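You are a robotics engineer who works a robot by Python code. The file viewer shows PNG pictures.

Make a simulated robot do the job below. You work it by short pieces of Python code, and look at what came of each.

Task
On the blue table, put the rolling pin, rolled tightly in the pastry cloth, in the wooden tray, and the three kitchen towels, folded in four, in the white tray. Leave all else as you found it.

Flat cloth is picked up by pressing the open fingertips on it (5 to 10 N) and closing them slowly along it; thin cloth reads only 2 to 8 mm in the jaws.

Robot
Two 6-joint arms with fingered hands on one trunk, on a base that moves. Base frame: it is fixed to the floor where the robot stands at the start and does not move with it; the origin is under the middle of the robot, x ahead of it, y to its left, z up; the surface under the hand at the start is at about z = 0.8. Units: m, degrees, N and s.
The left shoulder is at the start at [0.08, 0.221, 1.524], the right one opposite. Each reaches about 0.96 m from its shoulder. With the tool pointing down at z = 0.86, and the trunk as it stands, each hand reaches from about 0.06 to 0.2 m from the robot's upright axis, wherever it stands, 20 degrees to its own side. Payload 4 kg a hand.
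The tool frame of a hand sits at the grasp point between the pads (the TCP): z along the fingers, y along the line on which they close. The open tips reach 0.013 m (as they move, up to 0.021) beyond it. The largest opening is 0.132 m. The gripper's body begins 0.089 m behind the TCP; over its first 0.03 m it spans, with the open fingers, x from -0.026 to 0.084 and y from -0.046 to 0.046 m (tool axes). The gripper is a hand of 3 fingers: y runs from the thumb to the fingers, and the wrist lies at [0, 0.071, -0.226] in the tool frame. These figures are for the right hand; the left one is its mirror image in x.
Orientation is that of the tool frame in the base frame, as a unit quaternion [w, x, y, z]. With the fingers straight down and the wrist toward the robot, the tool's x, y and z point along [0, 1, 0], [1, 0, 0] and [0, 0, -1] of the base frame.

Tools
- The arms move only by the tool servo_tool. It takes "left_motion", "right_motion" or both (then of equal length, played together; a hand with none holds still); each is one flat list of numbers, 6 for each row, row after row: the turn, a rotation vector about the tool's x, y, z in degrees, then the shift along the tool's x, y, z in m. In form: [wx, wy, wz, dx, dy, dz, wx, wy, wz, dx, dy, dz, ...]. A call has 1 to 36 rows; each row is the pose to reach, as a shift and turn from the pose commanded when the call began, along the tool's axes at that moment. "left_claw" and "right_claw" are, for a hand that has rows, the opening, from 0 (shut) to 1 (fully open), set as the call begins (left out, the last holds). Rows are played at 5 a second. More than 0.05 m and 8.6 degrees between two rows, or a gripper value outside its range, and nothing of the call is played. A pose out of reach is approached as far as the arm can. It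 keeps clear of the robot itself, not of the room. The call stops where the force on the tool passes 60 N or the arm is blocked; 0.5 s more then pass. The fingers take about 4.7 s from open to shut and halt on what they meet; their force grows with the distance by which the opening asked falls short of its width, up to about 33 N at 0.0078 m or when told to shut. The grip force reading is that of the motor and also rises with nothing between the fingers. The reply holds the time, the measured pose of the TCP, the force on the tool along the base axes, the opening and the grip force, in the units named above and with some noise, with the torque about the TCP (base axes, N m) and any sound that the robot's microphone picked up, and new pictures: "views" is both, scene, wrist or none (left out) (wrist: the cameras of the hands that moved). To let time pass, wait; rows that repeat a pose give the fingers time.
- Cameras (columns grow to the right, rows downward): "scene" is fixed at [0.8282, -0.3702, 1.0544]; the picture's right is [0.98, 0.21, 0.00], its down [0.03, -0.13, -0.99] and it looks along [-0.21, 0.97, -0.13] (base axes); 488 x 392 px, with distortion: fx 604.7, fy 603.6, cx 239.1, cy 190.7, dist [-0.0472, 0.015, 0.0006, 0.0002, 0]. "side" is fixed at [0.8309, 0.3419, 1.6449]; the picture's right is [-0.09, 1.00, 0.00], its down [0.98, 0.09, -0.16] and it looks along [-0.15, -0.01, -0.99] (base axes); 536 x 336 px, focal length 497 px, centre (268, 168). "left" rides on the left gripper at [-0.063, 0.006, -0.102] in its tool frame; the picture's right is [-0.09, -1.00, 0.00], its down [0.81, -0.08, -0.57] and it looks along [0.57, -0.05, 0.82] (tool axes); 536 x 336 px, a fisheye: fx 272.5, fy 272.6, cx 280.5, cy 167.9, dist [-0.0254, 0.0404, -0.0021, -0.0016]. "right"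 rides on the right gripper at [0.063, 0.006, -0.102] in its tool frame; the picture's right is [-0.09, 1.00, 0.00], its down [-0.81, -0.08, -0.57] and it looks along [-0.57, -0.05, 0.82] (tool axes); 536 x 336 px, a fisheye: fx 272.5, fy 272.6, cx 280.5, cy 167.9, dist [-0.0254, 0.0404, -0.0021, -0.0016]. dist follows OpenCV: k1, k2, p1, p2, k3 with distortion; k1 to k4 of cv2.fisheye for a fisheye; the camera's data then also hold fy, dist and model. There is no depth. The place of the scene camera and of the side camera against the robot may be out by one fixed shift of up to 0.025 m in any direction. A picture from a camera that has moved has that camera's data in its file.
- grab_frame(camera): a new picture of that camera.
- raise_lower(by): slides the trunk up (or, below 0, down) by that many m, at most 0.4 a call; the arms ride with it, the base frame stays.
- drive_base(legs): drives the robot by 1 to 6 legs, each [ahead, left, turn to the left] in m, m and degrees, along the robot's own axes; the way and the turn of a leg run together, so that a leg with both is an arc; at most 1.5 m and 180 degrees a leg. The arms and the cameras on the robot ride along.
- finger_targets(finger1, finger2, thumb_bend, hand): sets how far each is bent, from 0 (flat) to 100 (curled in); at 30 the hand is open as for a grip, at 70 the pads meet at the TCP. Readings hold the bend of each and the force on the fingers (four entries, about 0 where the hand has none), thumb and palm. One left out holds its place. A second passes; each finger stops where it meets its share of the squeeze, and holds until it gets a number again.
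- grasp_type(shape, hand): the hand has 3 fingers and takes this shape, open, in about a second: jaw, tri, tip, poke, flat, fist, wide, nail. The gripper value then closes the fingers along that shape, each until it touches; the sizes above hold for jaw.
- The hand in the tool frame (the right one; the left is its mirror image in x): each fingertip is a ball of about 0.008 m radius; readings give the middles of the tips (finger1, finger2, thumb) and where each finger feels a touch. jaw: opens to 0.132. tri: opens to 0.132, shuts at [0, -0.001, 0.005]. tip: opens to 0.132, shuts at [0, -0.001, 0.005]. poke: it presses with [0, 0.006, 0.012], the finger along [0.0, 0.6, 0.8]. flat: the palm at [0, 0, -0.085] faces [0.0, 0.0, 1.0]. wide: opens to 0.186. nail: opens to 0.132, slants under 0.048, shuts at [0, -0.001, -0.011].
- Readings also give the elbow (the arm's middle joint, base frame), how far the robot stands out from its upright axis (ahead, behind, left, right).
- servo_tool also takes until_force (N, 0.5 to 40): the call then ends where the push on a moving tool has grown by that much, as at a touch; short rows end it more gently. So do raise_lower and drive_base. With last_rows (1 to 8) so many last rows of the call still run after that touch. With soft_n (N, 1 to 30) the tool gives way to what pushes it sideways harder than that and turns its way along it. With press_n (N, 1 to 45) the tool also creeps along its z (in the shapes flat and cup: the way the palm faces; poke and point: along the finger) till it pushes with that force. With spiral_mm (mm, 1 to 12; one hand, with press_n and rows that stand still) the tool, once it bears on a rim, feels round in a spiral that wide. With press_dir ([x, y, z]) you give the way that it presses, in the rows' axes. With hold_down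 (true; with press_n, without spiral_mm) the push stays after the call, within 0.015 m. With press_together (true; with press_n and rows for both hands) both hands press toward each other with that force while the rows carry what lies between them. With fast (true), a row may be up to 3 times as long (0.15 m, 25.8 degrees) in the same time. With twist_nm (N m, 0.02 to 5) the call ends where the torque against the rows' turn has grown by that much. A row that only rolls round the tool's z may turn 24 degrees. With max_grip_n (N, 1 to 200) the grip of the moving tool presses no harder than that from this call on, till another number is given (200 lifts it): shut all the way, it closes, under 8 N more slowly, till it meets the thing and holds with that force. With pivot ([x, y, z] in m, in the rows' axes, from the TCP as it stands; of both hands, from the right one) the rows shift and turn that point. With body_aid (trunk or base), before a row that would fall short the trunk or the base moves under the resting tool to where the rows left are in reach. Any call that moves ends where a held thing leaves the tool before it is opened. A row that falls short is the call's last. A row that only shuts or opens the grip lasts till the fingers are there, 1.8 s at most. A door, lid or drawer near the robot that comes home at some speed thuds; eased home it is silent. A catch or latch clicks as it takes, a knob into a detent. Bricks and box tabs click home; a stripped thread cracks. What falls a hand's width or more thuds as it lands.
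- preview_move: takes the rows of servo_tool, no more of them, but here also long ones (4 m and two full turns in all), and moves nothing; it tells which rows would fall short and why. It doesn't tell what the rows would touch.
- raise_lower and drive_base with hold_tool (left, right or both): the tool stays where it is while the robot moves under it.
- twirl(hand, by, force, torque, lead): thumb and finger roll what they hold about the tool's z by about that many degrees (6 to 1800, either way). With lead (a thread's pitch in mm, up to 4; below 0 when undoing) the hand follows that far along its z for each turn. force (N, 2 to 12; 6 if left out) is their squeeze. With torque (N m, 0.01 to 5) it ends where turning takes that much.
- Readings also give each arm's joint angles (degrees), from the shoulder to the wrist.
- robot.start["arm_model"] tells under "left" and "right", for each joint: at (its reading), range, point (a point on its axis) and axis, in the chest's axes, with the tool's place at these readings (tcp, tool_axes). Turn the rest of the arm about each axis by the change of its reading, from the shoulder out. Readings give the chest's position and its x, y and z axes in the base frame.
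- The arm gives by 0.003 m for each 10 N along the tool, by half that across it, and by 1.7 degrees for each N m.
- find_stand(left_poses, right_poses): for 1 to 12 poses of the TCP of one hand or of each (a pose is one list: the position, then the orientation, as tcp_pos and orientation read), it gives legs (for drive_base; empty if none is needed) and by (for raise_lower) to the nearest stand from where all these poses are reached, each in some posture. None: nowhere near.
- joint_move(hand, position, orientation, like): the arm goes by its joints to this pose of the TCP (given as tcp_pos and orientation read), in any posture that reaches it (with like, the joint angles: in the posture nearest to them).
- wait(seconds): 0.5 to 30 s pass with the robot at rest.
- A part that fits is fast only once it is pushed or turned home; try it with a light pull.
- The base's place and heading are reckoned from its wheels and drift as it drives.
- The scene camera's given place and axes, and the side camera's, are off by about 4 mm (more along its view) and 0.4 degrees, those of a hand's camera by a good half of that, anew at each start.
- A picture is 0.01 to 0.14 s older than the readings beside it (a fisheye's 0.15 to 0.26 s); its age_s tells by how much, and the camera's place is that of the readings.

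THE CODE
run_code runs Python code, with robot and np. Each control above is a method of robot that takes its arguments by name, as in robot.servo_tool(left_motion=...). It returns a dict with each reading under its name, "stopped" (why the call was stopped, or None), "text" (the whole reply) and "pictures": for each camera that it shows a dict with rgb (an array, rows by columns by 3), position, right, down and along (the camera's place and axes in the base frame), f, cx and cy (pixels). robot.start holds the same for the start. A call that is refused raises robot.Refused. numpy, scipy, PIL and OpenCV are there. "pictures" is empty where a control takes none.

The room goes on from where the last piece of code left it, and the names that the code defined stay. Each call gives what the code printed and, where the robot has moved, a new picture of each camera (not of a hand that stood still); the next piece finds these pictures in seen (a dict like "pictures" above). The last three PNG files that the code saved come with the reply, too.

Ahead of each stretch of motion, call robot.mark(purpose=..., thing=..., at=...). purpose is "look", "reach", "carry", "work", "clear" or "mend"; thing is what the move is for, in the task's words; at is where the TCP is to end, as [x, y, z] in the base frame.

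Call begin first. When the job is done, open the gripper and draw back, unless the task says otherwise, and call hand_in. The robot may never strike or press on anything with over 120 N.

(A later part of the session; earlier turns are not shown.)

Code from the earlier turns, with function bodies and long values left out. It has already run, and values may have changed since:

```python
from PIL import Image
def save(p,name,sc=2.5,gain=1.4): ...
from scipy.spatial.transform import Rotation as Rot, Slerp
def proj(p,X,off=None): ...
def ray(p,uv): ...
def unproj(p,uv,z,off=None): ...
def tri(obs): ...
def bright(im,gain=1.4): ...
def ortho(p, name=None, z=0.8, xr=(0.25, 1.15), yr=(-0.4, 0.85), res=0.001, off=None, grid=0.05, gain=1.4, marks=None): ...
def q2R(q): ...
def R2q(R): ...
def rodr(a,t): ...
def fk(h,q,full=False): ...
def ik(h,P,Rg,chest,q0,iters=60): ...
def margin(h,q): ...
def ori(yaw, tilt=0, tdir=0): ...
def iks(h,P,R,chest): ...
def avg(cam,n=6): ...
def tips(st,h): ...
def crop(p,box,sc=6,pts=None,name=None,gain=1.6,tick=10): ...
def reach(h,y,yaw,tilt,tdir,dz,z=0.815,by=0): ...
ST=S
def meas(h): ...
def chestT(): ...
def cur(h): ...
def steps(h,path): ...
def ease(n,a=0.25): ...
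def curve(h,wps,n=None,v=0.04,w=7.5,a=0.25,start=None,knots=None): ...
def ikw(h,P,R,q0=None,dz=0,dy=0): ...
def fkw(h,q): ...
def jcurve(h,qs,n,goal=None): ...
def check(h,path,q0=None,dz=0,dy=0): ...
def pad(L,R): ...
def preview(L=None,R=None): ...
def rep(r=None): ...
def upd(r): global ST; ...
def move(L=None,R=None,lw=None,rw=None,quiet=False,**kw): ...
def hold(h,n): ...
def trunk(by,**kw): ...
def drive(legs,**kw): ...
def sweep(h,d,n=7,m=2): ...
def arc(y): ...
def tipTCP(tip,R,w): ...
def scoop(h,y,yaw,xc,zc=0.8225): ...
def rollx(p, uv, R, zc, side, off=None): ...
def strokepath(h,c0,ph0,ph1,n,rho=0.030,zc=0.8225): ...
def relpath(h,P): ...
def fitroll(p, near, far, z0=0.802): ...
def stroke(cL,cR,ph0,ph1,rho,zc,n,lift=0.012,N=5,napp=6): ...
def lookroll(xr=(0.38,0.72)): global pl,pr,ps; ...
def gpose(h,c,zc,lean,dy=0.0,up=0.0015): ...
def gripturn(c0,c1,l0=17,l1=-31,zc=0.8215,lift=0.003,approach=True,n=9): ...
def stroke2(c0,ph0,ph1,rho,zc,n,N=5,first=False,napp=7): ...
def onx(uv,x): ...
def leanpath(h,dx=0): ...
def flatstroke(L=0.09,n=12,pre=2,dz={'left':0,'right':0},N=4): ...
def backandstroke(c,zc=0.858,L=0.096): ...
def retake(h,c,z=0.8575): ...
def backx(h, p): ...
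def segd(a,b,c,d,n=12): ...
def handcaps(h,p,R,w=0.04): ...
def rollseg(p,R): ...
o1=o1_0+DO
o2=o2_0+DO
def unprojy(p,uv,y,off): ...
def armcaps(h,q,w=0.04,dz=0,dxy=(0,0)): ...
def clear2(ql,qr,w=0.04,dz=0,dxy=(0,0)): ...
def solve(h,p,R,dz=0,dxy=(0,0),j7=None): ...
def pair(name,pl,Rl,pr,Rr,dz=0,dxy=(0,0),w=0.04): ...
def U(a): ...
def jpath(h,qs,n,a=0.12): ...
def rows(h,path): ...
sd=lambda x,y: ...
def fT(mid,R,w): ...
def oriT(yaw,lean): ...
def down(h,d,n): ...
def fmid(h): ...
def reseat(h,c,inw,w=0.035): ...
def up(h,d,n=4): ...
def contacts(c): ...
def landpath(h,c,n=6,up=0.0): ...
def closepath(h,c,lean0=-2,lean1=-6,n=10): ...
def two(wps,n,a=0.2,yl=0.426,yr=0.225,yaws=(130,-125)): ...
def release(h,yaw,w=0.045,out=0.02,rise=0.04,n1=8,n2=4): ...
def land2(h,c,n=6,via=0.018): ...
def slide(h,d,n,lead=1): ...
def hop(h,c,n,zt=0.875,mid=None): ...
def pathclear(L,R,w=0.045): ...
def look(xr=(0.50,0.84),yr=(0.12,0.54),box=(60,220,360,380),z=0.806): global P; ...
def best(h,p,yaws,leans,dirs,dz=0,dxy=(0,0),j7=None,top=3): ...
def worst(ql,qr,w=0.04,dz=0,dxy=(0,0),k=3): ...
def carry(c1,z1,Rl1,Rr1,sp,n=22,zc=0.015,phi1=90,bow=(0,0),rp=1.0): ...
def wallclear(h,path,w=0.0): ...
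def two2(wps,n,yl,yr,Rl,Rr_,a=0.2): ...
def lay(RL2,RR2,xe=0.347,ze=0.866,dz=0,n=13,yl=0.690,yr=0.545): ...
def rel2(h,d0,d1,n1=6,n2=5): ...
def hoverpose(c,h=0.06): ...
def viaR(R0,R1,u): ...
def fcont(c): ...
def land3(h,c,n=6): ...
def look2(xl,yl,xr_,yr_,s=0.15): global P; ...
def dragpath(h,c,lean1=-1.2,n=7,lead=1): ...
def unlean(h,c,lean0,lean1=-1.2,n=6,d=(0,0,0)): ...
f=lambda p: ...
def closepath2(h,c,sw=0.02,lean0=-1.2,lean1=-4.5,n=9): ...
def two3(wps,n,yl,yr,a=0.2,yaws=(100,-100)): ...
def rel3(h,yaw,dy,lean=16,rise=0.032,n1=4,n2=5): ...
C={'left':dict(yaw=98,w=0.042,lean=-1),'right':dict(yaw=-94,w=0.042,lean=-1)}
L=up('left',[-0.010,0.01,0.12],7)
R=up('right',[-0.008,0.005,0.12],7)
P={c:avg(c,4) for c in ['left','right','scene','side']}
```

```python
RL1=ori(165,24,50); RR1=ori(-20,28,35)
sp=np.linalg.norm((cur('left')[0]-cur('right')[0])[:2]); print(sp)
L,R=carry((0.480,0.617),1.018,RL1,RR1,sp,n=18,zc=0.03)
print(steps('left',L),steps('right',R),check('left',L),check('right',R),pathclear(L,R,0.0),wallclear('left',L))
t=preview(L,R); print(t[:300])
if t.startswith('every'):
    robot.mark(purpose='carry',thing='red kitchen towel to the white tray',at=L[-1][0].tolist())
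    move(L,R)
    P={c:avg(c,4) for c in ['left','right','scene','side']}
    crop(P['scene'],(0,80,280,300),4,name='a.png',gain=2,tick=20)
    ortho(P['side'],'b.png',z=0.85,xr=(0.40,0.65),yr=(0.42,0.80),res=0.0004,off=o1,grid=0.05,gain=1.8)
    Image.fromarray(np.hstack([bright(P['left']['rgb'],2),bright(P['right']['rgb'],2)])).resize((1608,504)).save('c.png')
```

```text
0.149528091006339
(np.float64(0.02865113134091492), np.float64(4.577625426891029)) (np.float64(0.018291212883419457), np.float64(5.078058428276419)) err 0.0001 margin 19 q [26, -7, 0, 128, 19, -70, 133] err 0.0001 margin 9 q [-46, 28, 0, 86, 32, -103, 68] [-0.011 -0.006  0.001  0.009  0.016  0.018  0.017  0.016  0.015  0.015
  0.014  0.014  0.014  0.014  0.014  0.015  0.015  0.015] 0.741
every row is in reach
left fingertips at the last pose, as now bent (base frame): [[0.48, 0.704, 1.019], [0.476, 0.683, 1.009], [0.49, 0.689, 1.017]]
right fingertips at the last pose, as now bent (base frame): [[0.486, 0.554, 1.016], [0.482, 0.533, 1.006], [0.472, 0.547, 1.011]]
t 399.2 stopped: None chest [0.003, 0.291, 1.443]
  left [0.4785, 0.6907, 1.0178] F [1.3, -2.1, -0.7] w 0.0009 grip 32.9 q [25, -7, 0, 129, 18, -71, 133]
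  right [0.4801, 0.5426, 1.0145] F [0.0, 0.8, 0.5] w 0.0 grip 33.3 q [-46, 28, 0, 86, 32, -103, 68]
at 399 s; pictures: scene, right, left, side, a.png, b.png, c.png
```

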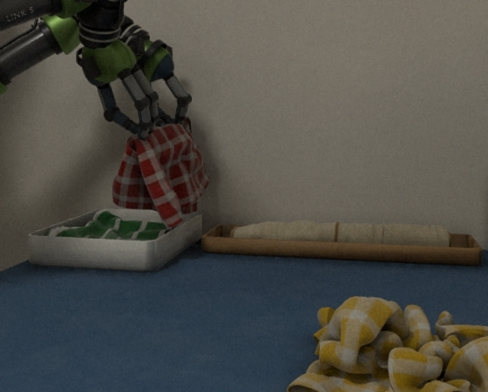

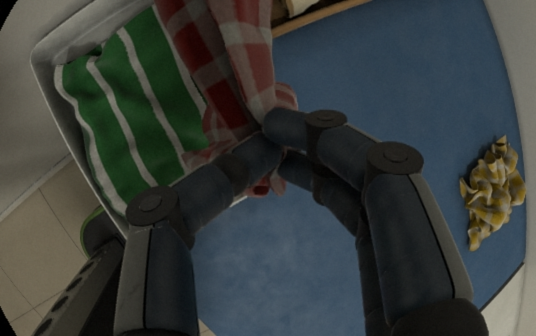

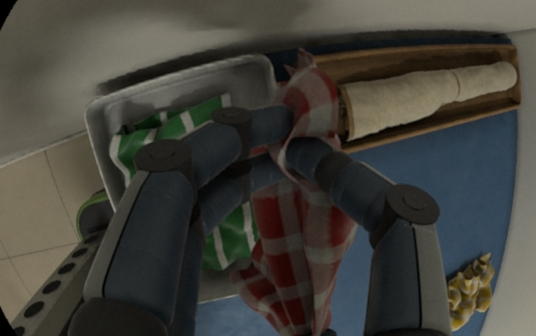

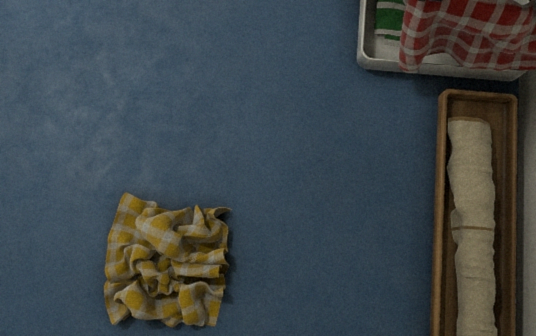

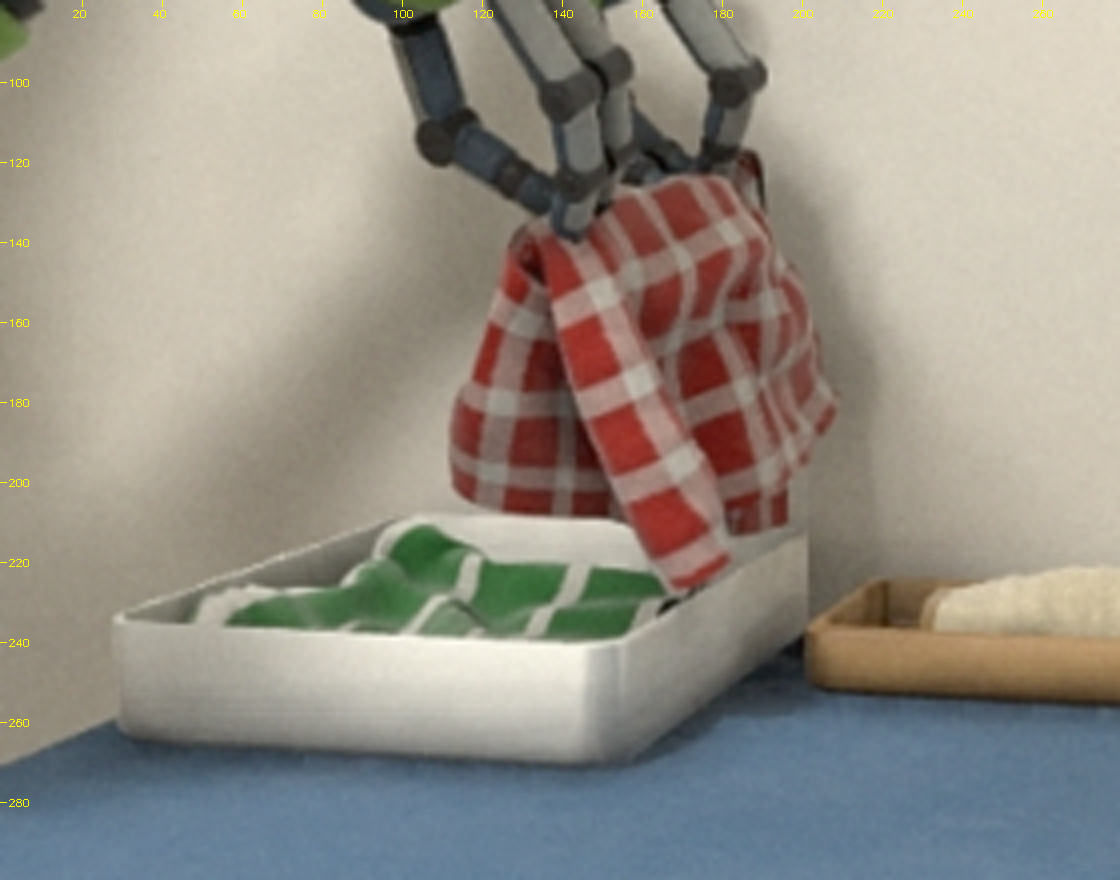

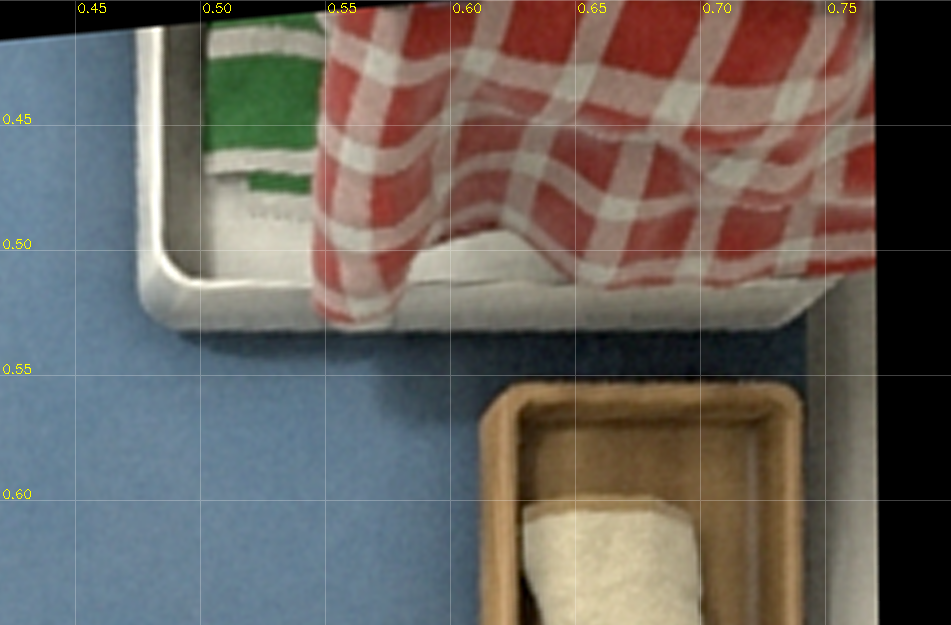

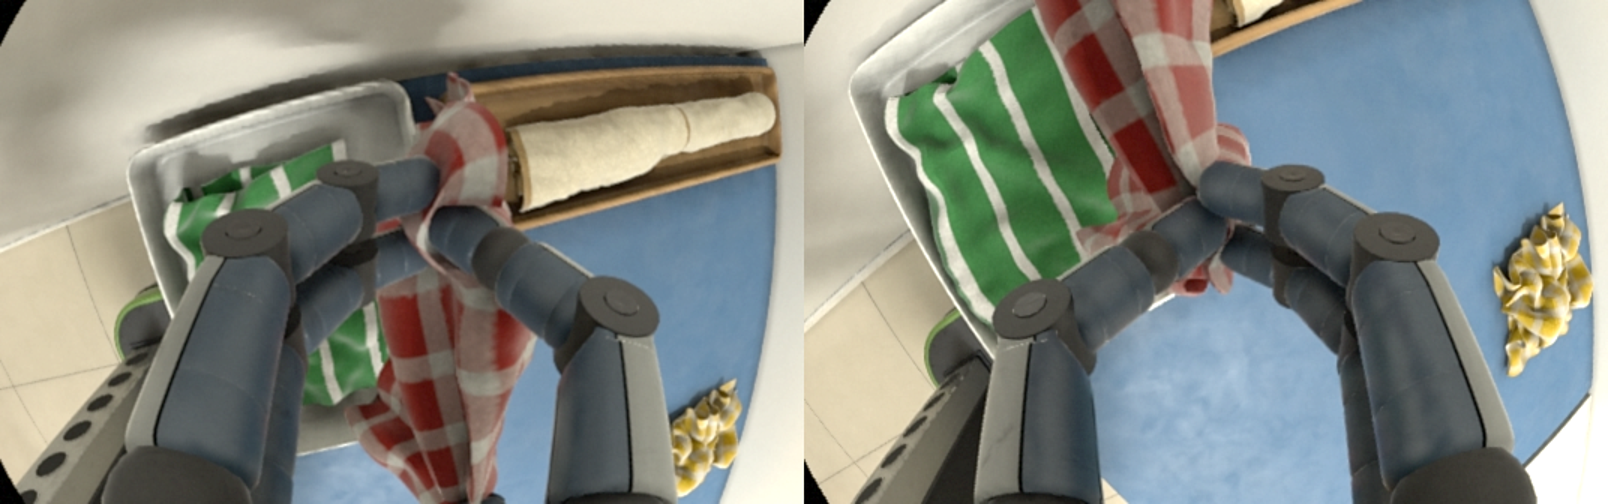

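```python
def aty(p,uv,y,off):
    d=ray(p,np.array([uv],float))[0]; pos=np.array(p['position'])+off
    return pos+d*(y-pos[1])/d[1]
for nm,uv,ys in [('mx corner',(118,205),(0.53,0.55,0.57)),('mx bulge',(112,190),(0.55,)),('px corner',(175,223),(0.545,0.56)),('px left corner',(208,181),(0.72,0.75)),('inner left',(195,209),(0.69,0.72)),('green top',(105,212),(0.7,0.72)),('green far',(160,224),(0.68,0.72))]:
    print(nm,[np.round(aty(P['scene'],uv,y,o2),3).tolist() for y in ys])
print(tri([(P['scene'],np.array([[118,205.]]),o2),(P['left'],np.array([[232,272.]]))]))
save(P['left'],'a.png',2.5,2); save(P['right'],'c.png',2.5,2)
```

```text
mx corner [[0.442, 0.53, 0.893], [0.433, 0.55, 0.889], [0.424, 0.57, 0.886]]
mx bulge [[0.423, 0.55, 0.914]]
px corner [[0.531, 0.545, 0.865], [0.526, 0.56, 0.862]]
px left corner [[0.538, 0.72, 0.911], [0.53, 0.75, 0.908]]
inner left [[0.521, 0.69, 0.863], [0.513, 0.72, 0.858]]
green top [[0.341, 0.7, 0.85], [0.332, 0.72, 0.846]]
green far [[0.458, 0.68, 0.835], [0.443, 0.72, 0.827]]
(array([0.42579956, 0.5539775 , 0.89029554]), [np.float64(0.0053662859013387685), np.float64(0.005366285901338752)])
at 399 s; pictures: a.png, c.png
```

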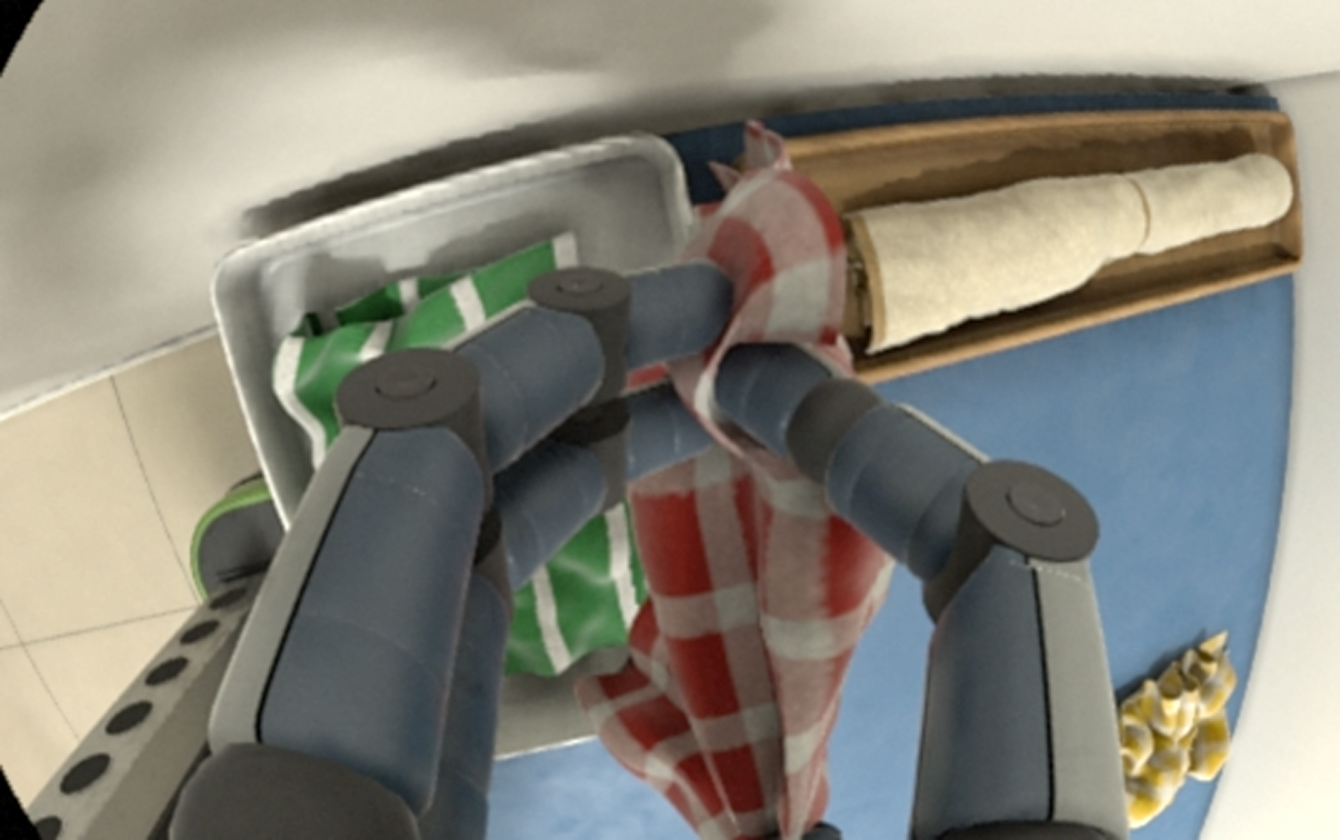

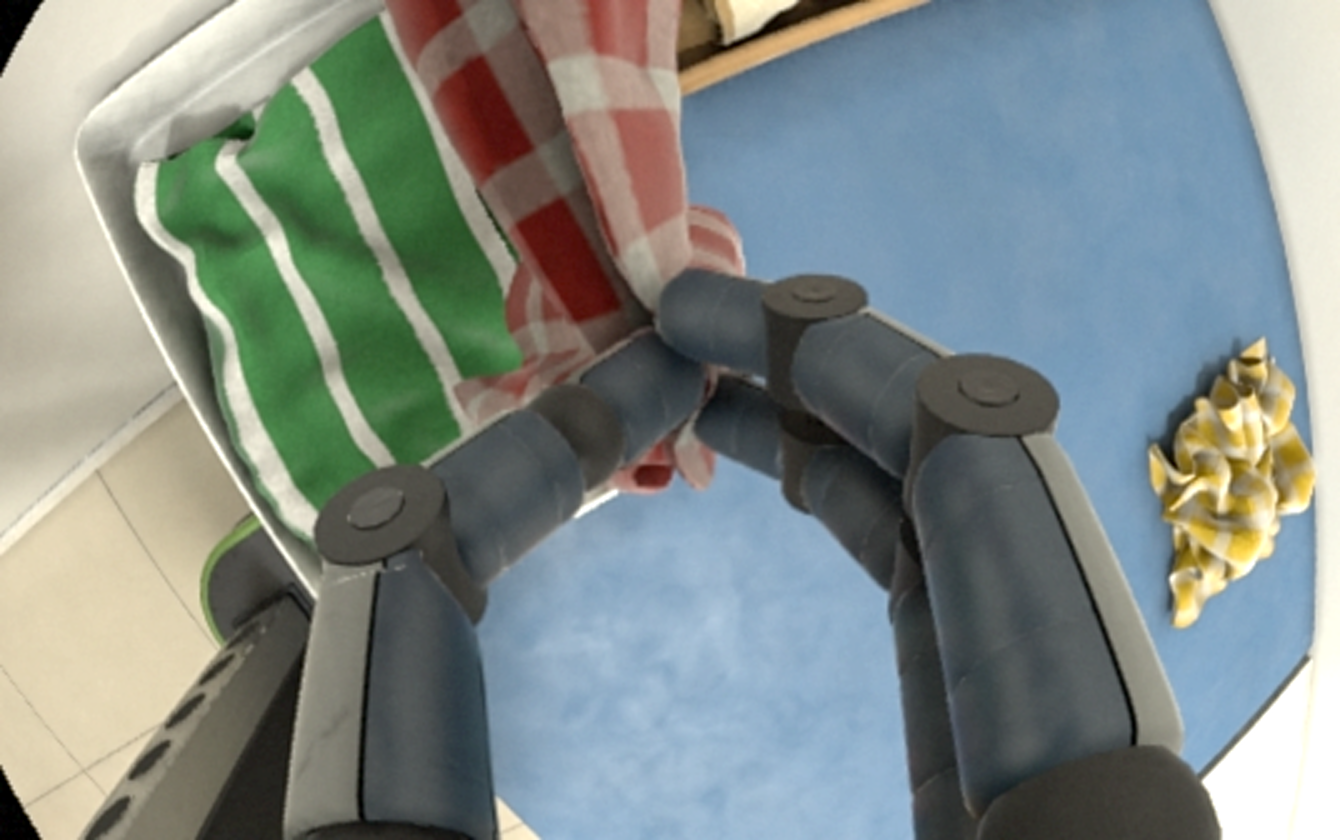

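```python
RL2=ori(165,14,78); RR2=ori(-20,22,40)
wr=[(0.512,0.985),(0.520,0.957),(0.49,0.952),(0.44,0.948),(0.392,0.922),(0.357,0.876)]
wl=[(0.478,0.998),(0.470,0.978),(0.457,0.966),(0.427,0.950),(0.388,0.921),(0.357,0.877)]
f=[0.05,0.1,0.25,0.5,0.8,1]
sl=Slerp([0,1],Rot.from_matrix([cur('left')[1],RL2])); sr=Slerp([0,1],Rot.from_matrix([cur('right')[1],RR2]))
WL=[];WR=[]
for (xl,zl),(xr,zr),u in zip(wl,wr,f):
    dy=np.sqrt(0.148**2-(xl-xr)**2-(zl-zr)**2); yc=0.614
    WL.append(((xl,yc+dy/2,zl),sl(u).as_matrix())); WR.append(((xr,yc-dy/2,zr),sr(u).as_matrix()))
kn=[0,0.17,0.29,0.42,0.6,0.8,1]
L=curve('left',WL,n=18,a=0.15,knots=kn); R=curve('right',WR,n=18,a=0.15,knots=kn)
print(steps('left',L),steps('right',R),check('left',L),check('right',R),pathclear(L,R,0.0),wallclear('left',L))
print([round(np.linalg.norm(a[0]-b[0]),3) for a,b in zip(L,R)])
t=preview(L,R); print(t[:400])
```

```text
(np.float64(0.016665454020591806), np.float64(1.2470440069561113)) (np.float64(0.018025725643826474), np.float64(0.5956373150050841)) err 0.0001 margin 19 q [36, -21, 0, 120, 24, -65, 121] err 0.0001 margin 13 q [-55, 15, 0, 82, 33, -89, 70] [0.016 0.019 0.024 0.027 0.03  0.033 0.029 0.025 0.022 0.02  0.018 0.018
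 0.018 0.018 0.018 0.019 0.02  0.02 ] 0.748
[np.float64(0.149), np.float64(0.148), np.float64(0.148), np.float64(0.148), np.float64(0.148), np.float64(0.148), np.float64(0.148), np.float64(0.148), np.float64(0.148), np.float64(0.148), np.float64(0.148), np.float64(0.148), np.float64(0.148), np.float64(0.148), np.float64(0.148), np.float64(0.148), np.float64(0.148), np.float64(0.148)]
every row is in reach
left fingertips at the last pose, as now bent (base frame): [[0.357, 0.701, 0.877], [0.351, 0.678, 0.871], [0.366, 0.686, 0.875]]
right fingertips at the last pose, as now bent (base frame): [[0.361, 0.552, 0.874], [0.358, 0.53, 0.864], [0.349, 0.544, 0.87]]
at 399 s; pictures: scene, side
```

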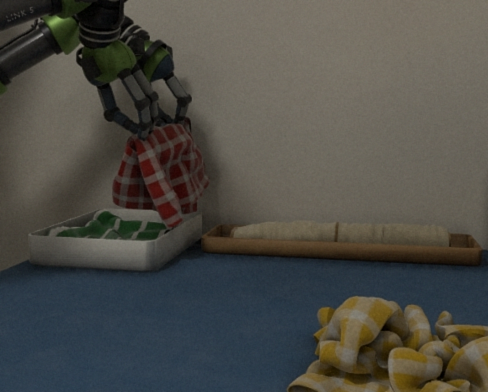

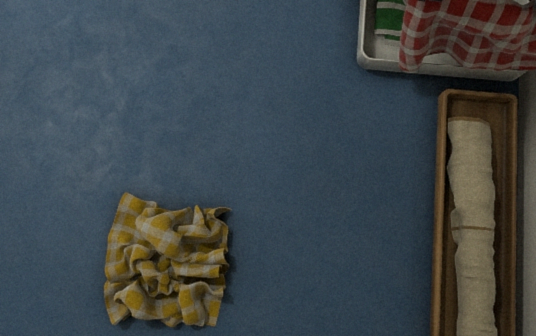

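```python
robot.mark(purpose='carry',thing='red kitchen towel, laid on the green one in the white tray',at=L[-1][0].tolist())
move(L,R)
def traylook():
    global P
    P={c:avg(c,4) for c in ['left','right','scene','side']}
    crop(P['scene'],(0,140,260,290),4,name='a.png',gain=2,tick=20)
    ortho(P['side'],'b.png',z=0.835,xr=(0.38,0.60),yr=(0.44,0.80),res=0.0004,off=o1,grid=0.05,gain=1.8)
    Image.fromarray(np.hstack([bright(P['left']['rgb'],2),bright(P['right']['rgb'],2)])).resize((1608,504)).save('c.png')
traylook()
```

```text
t 403.6 stopped: None chest [0.002, 0.29, 1.443]
  left [0.3556, 0.6881, 0.878] F [1.6, -1.3, 0.3] w 0.0011 grip 33.1 q [36, -22, 0, 121, 24, -65, 120]
  right [0.3565, 0.5399, 0.8733] F [0.0, 0.3, 1.0] w 0.0002 grip 32.9 q [-55, 15, 0, 82, 33, -88, 70]
at 404 s; pictures: scene, right, left, side, a.png, b.png, c.png
```

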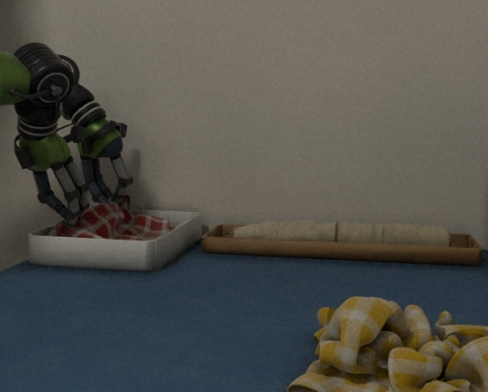

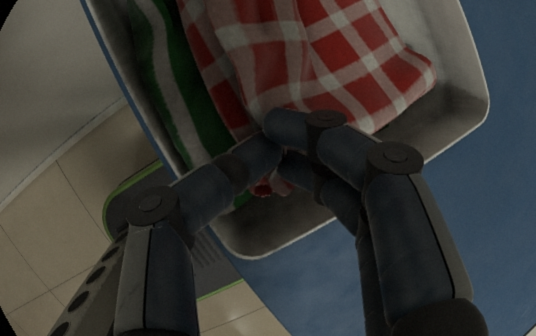

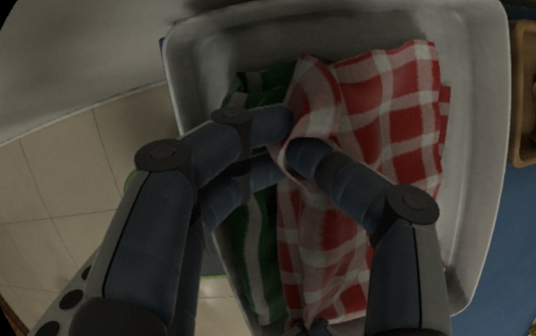

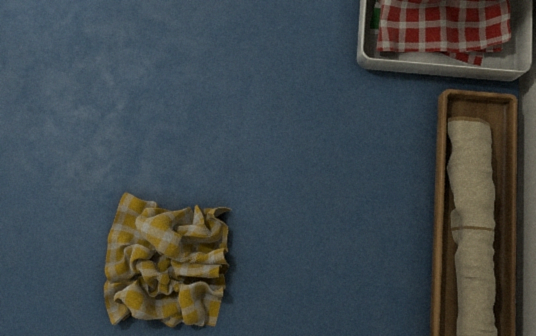

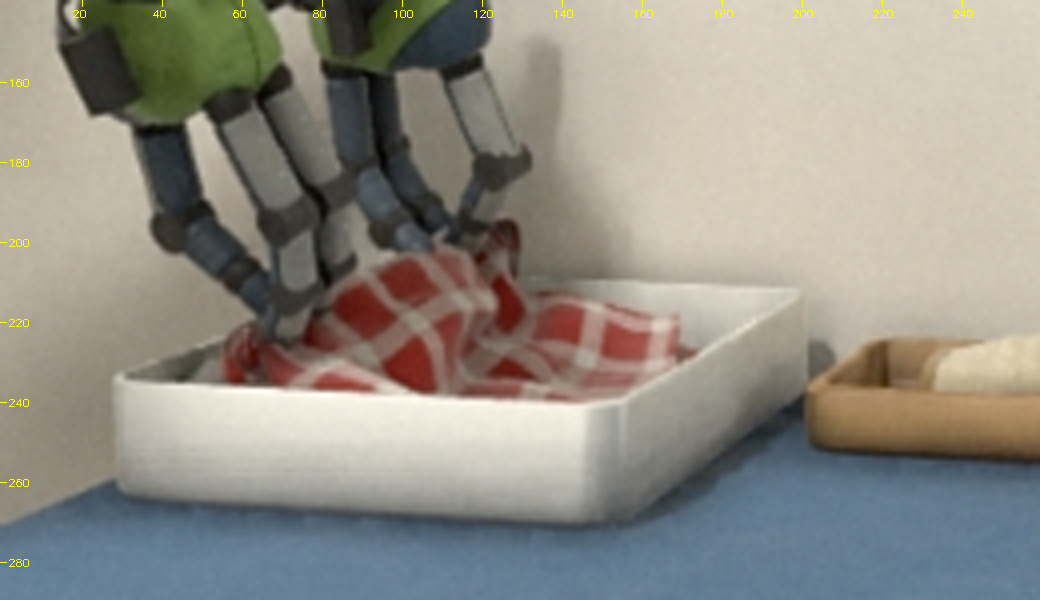

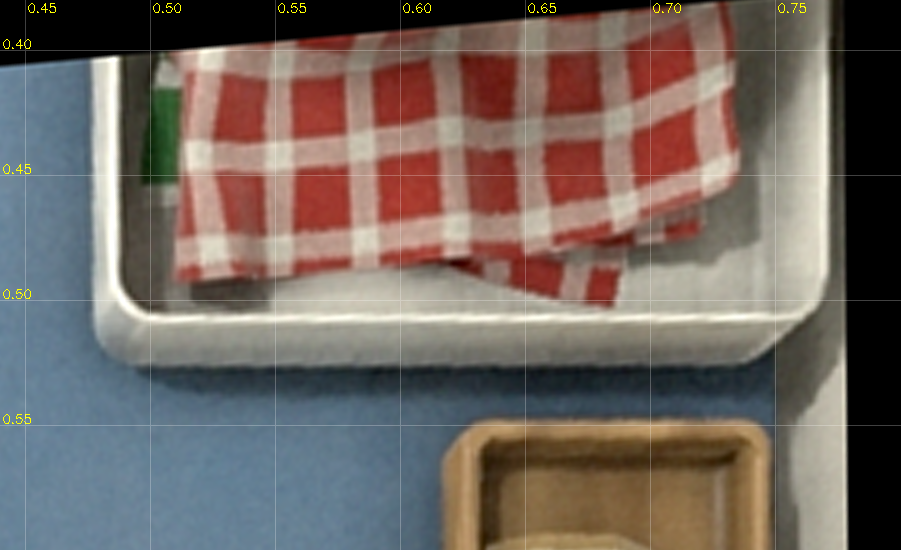

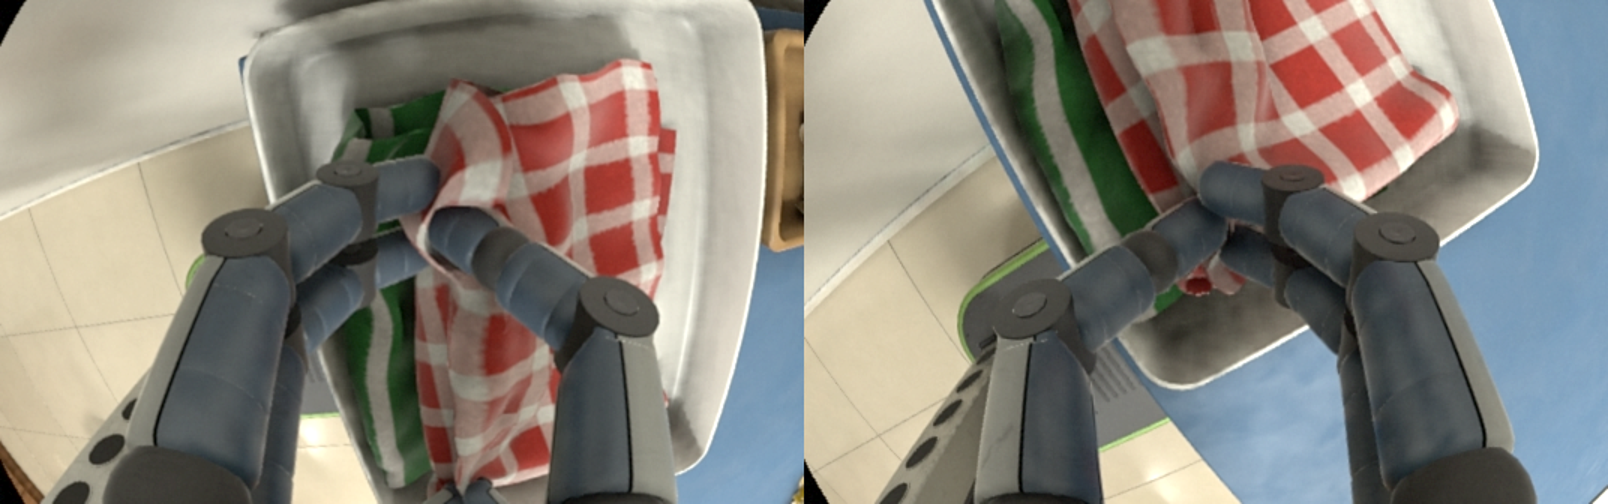

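```python
L=rel2('left',[0.0,0,-0.002],[0.015,0,0.055]); R=rel2('right',[0.003,0,0],[0.015,0,0.055])
print(preview(L,R)[:30])
robot.mark(purpose='clear',thing='red kitchen towel in the white tray',at=L[-1][0].tolist())
move(L,R,lw=0.028,rw=0.028)
traylook()
```

```text
every row is in reach
left fin
t 407.0 stopped: None chest [0.002, 0.29, 1.443]
  left [0.3703, 0.6879, 0.9303] F [0.9, -1.4, 0.1] w 0.0285 grip 0.1 q [34, -19, 0, 128, 21, -74, 126]
  right [0.3748, 0.5398, 0.9283] F [-0.4, 0.3, 0.5] w 0.03 grip 0.1 q [-53, 17, 0, 88, 33, -96, 73]
at 407 s; pictures: scene, right, left, side, a.png, b.png, c.png
```

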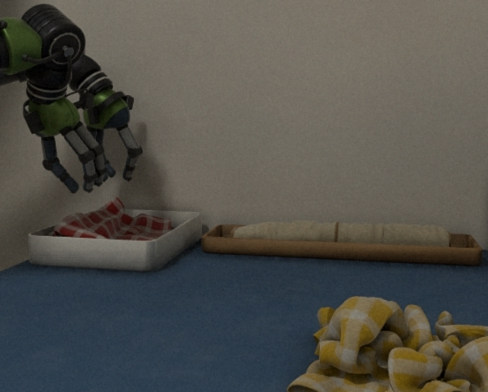

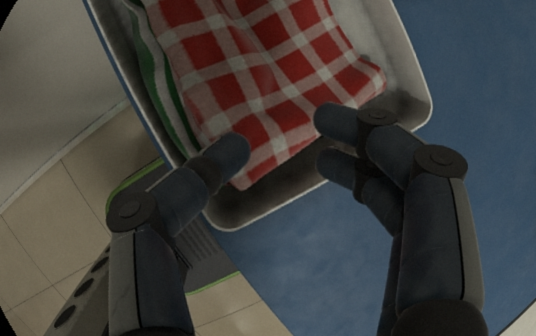

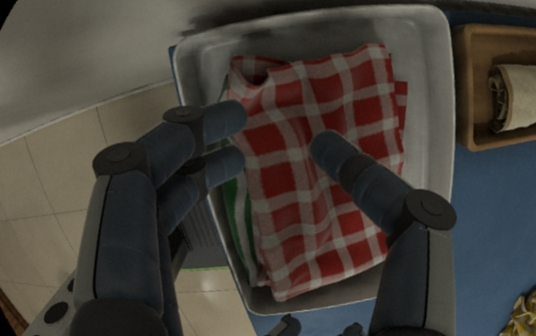

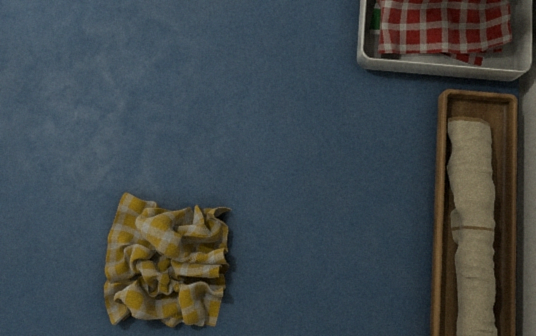

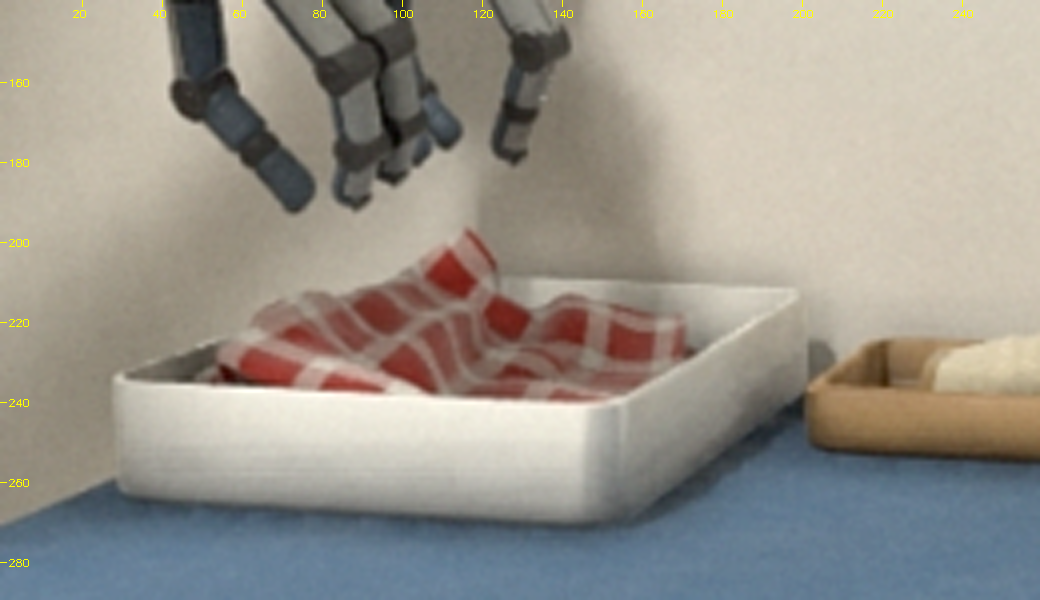

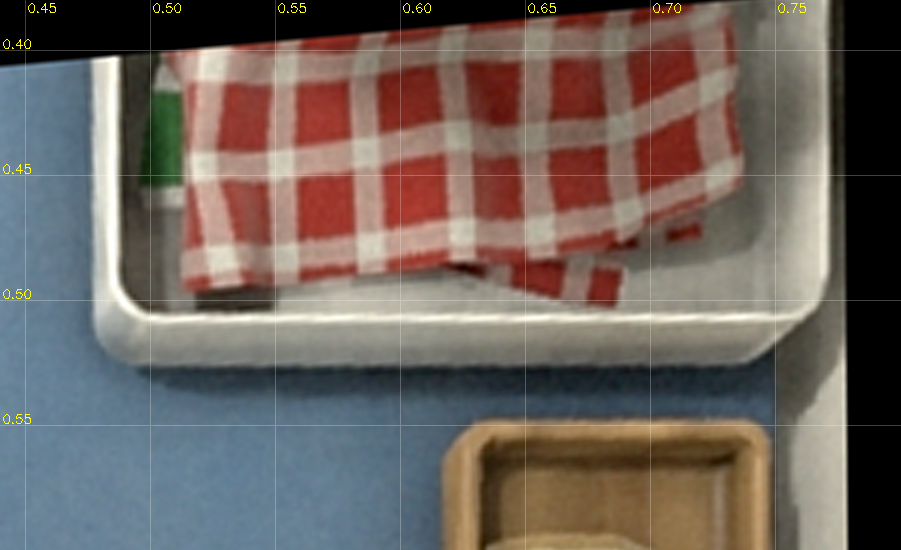

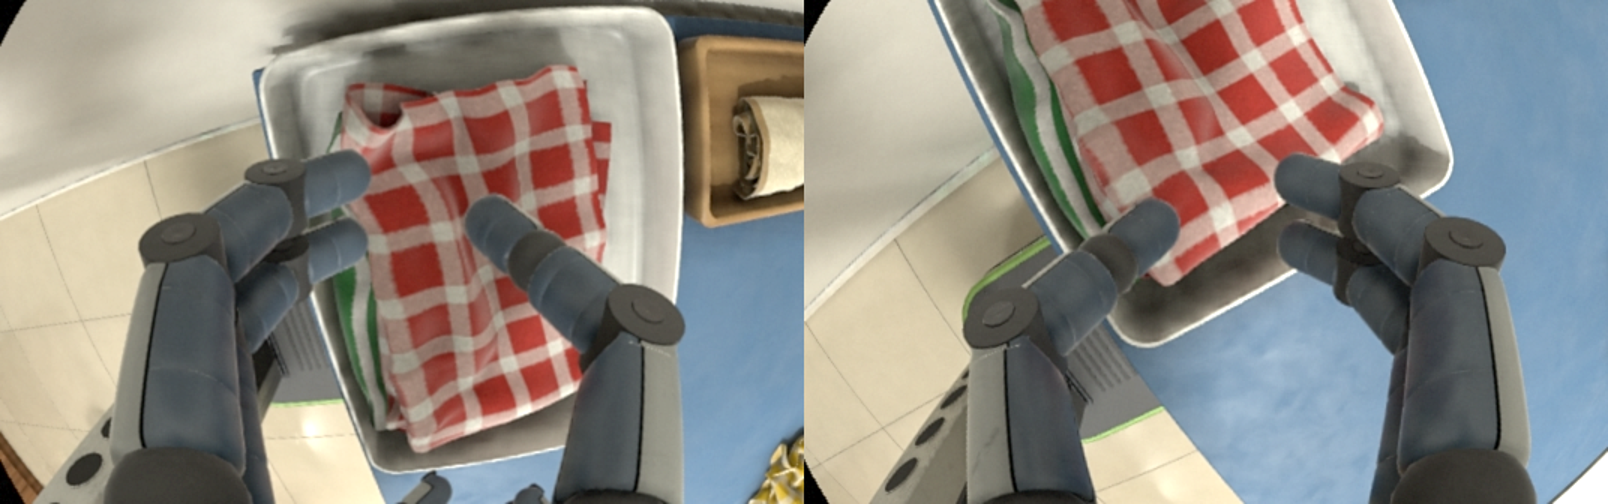

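```python
a=ortho(P['left'],None,z=0.845,xr=(0.27,0.55),yr=(0.45,0.80),res=0.0005,grid=0.05,gain=2)
b=ortho(P['right'],None,z=0.845,xr=(0.27,0.55),yr=(0.45,0.80),res=0.0005,grid=0.05,gain=2)
Image.fromarray(np.hstack([a,b])).save('a.png')
S=avg('side',10); Sc=avg('scene',10)
ortho(S,'b.png',z=0.812,xr=(0.74,1.0),yr=(0.06,0.33),res=0.00025,off=o1,grid=0.02,gain=1.9)
crop(Sc,(270,280,488,392),5,name='c.png',gain=2,tick=20)
```

```text
at 407 s; pictures: a.png, b.png, c.png
```

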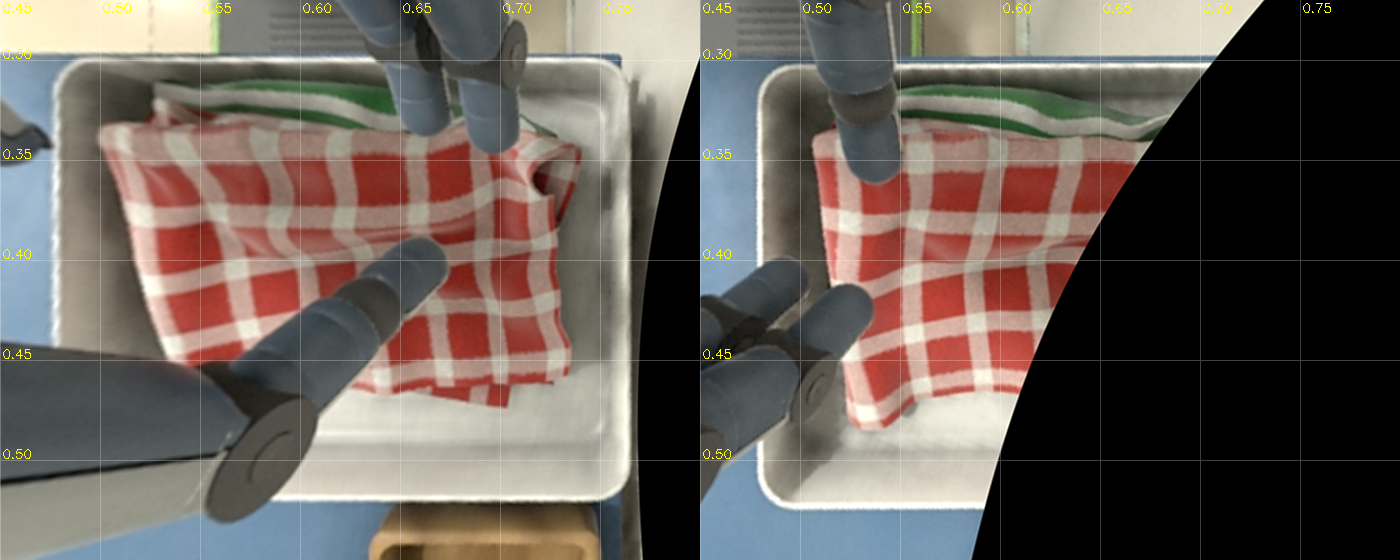

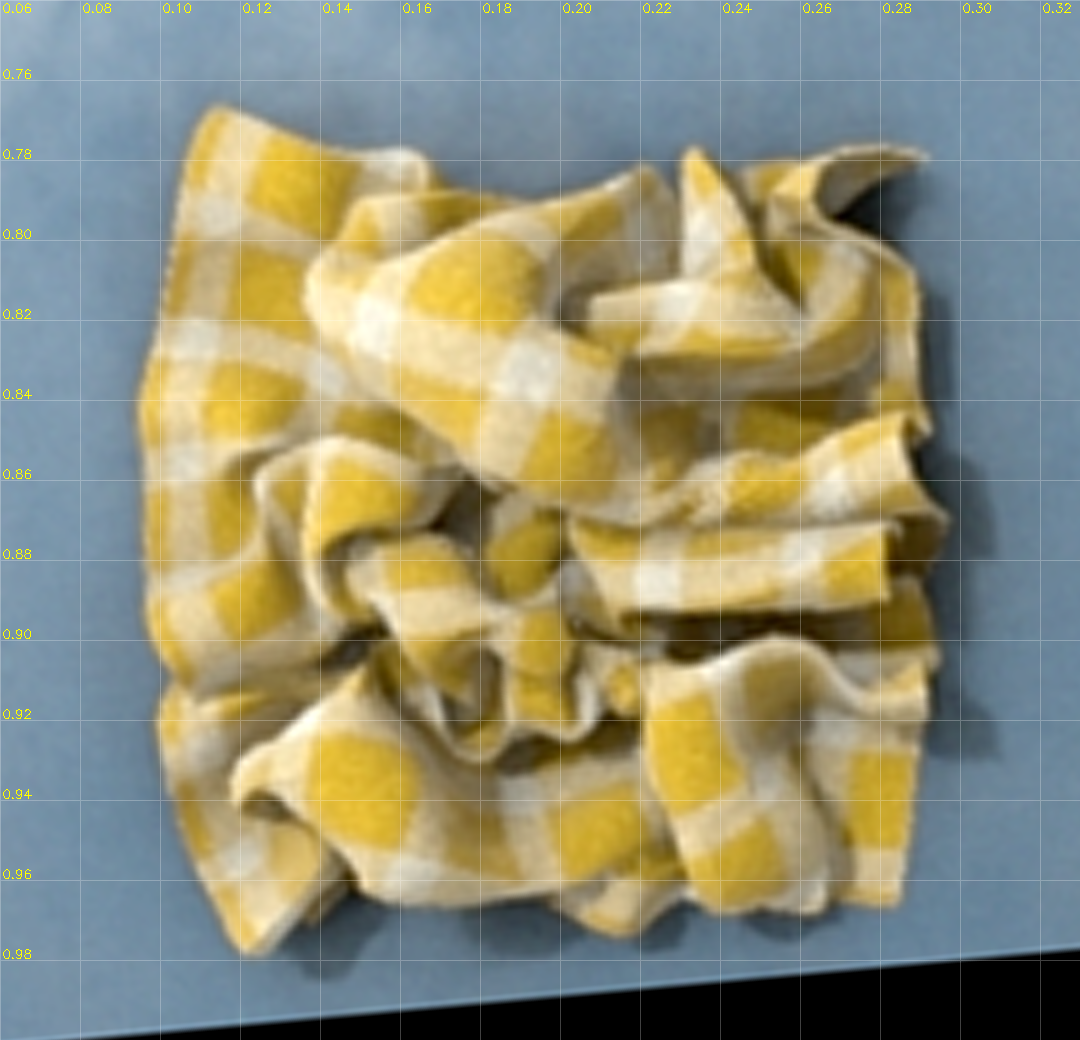

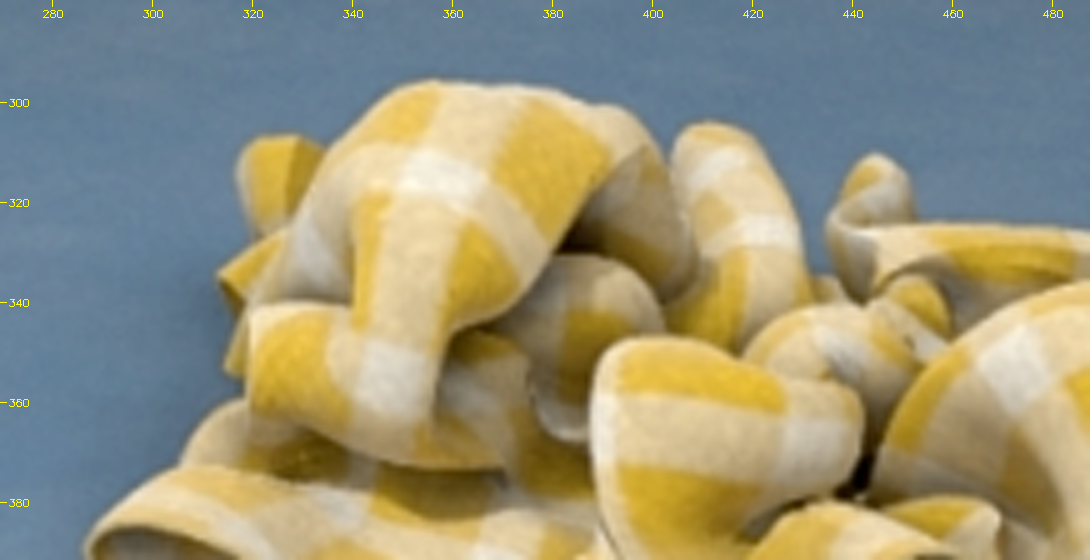

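```python
import linecache
ks=[k for k in linecache.cache.keys() if not k.startswith('/')]
print(len(ks),ks[:3],ks[-3:])
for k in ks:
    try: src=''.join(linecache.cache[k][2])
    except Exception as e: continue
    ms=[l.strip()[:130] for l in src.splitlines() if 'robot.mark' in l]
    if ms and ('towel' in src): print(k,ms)
```

```text
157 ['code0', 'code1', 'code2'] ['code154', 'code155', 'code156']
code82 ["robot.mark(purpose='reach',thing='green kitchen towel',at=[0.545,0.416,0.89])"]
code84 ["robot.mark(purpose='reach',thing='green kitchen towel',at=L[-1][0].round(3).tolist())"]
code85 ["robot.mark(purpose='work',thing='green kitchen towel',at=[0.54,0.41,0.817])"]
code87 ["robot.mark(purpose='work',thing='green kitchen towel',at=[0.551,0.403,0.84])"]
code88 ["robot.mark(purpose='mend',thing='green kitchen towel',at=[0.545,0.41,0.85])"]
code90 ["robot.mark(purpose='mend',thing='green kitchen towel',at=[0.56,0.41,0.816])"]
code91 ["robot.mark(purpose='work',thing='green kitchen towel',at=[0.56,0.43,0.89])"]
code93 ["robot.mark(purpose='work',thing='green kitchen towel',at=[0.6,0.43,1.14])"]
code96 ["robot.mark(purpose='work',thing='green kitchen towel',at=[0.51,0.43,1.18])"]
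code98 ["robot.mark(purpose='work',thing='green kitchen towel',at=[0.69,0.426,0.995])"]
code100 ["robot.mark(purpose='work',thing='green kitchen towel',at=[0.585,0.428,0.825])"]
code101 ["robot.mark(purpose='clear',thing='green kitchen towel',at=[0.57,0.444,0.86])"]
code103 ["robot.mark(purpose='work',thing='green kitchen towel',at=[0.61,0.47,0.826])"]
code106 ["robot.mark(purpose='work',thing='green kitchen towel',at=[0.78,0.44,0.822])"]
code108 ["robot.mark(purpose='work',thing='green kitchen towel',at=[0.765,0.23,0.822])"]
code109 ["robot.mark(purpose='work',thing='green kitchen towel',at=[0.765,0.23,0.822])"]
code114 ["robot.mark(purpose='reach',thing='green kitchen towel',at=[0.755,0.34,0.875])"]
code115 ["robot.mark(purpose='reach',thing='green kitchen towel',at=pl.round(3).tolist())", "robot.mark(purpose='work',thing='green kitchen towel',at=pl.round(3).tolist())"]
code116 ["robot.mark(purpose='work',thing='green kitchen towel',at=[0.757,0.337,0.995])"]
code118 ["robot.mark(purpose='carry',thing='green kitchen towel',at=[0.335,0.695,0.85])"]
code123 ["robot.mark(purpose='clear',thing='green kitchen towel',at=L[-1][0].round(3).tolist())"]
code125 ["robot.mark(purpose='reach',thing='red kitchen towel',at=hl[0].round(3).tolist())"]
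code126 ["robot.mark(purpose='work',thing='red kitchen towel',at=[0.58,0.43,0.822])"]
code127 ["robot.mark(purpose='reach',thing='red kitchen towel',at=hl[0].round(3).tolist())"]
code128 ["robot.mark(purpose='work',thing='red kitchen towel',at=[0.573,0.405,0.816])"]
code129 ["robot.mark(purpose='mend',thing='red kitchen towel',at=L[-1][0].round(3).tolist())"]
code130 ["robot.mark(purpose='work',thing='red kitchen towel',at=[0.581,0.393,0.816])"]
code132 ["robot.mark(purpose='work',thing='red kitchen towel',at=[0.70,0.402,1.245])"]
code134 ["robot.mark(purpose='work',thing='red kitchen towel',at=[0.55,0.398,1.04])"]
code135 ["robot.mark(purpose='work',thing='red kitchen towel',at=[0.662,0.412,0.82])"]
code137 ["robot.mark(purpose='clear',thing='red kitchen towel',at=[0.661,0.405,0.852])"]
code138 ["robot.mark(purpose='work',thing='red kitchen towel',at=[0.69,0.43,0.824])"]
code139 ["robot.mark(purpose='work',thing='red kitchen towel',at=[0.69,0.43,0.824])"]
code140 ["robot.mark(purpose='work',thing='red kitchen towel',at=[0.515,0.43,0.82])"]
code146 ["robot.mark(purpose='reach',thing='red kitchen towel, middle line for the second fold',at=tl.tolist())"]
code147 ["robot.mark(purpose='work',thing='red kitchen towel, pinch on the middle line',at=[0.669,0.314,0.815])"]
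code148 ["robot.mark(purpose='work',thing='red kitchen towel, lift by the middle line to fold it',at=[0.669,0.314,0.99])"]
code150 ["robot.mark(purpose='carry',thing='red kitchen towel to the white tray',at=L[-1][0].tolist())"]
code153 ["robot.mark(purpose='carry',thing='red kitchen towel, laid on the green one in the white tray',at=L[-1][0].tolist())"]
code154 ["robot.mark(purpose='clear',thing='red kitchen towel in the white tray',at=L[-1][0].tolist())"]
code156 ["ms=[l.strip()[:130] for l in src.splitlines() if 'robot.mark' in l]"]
at 407 s; pictures: none, as the robot has not moved
```

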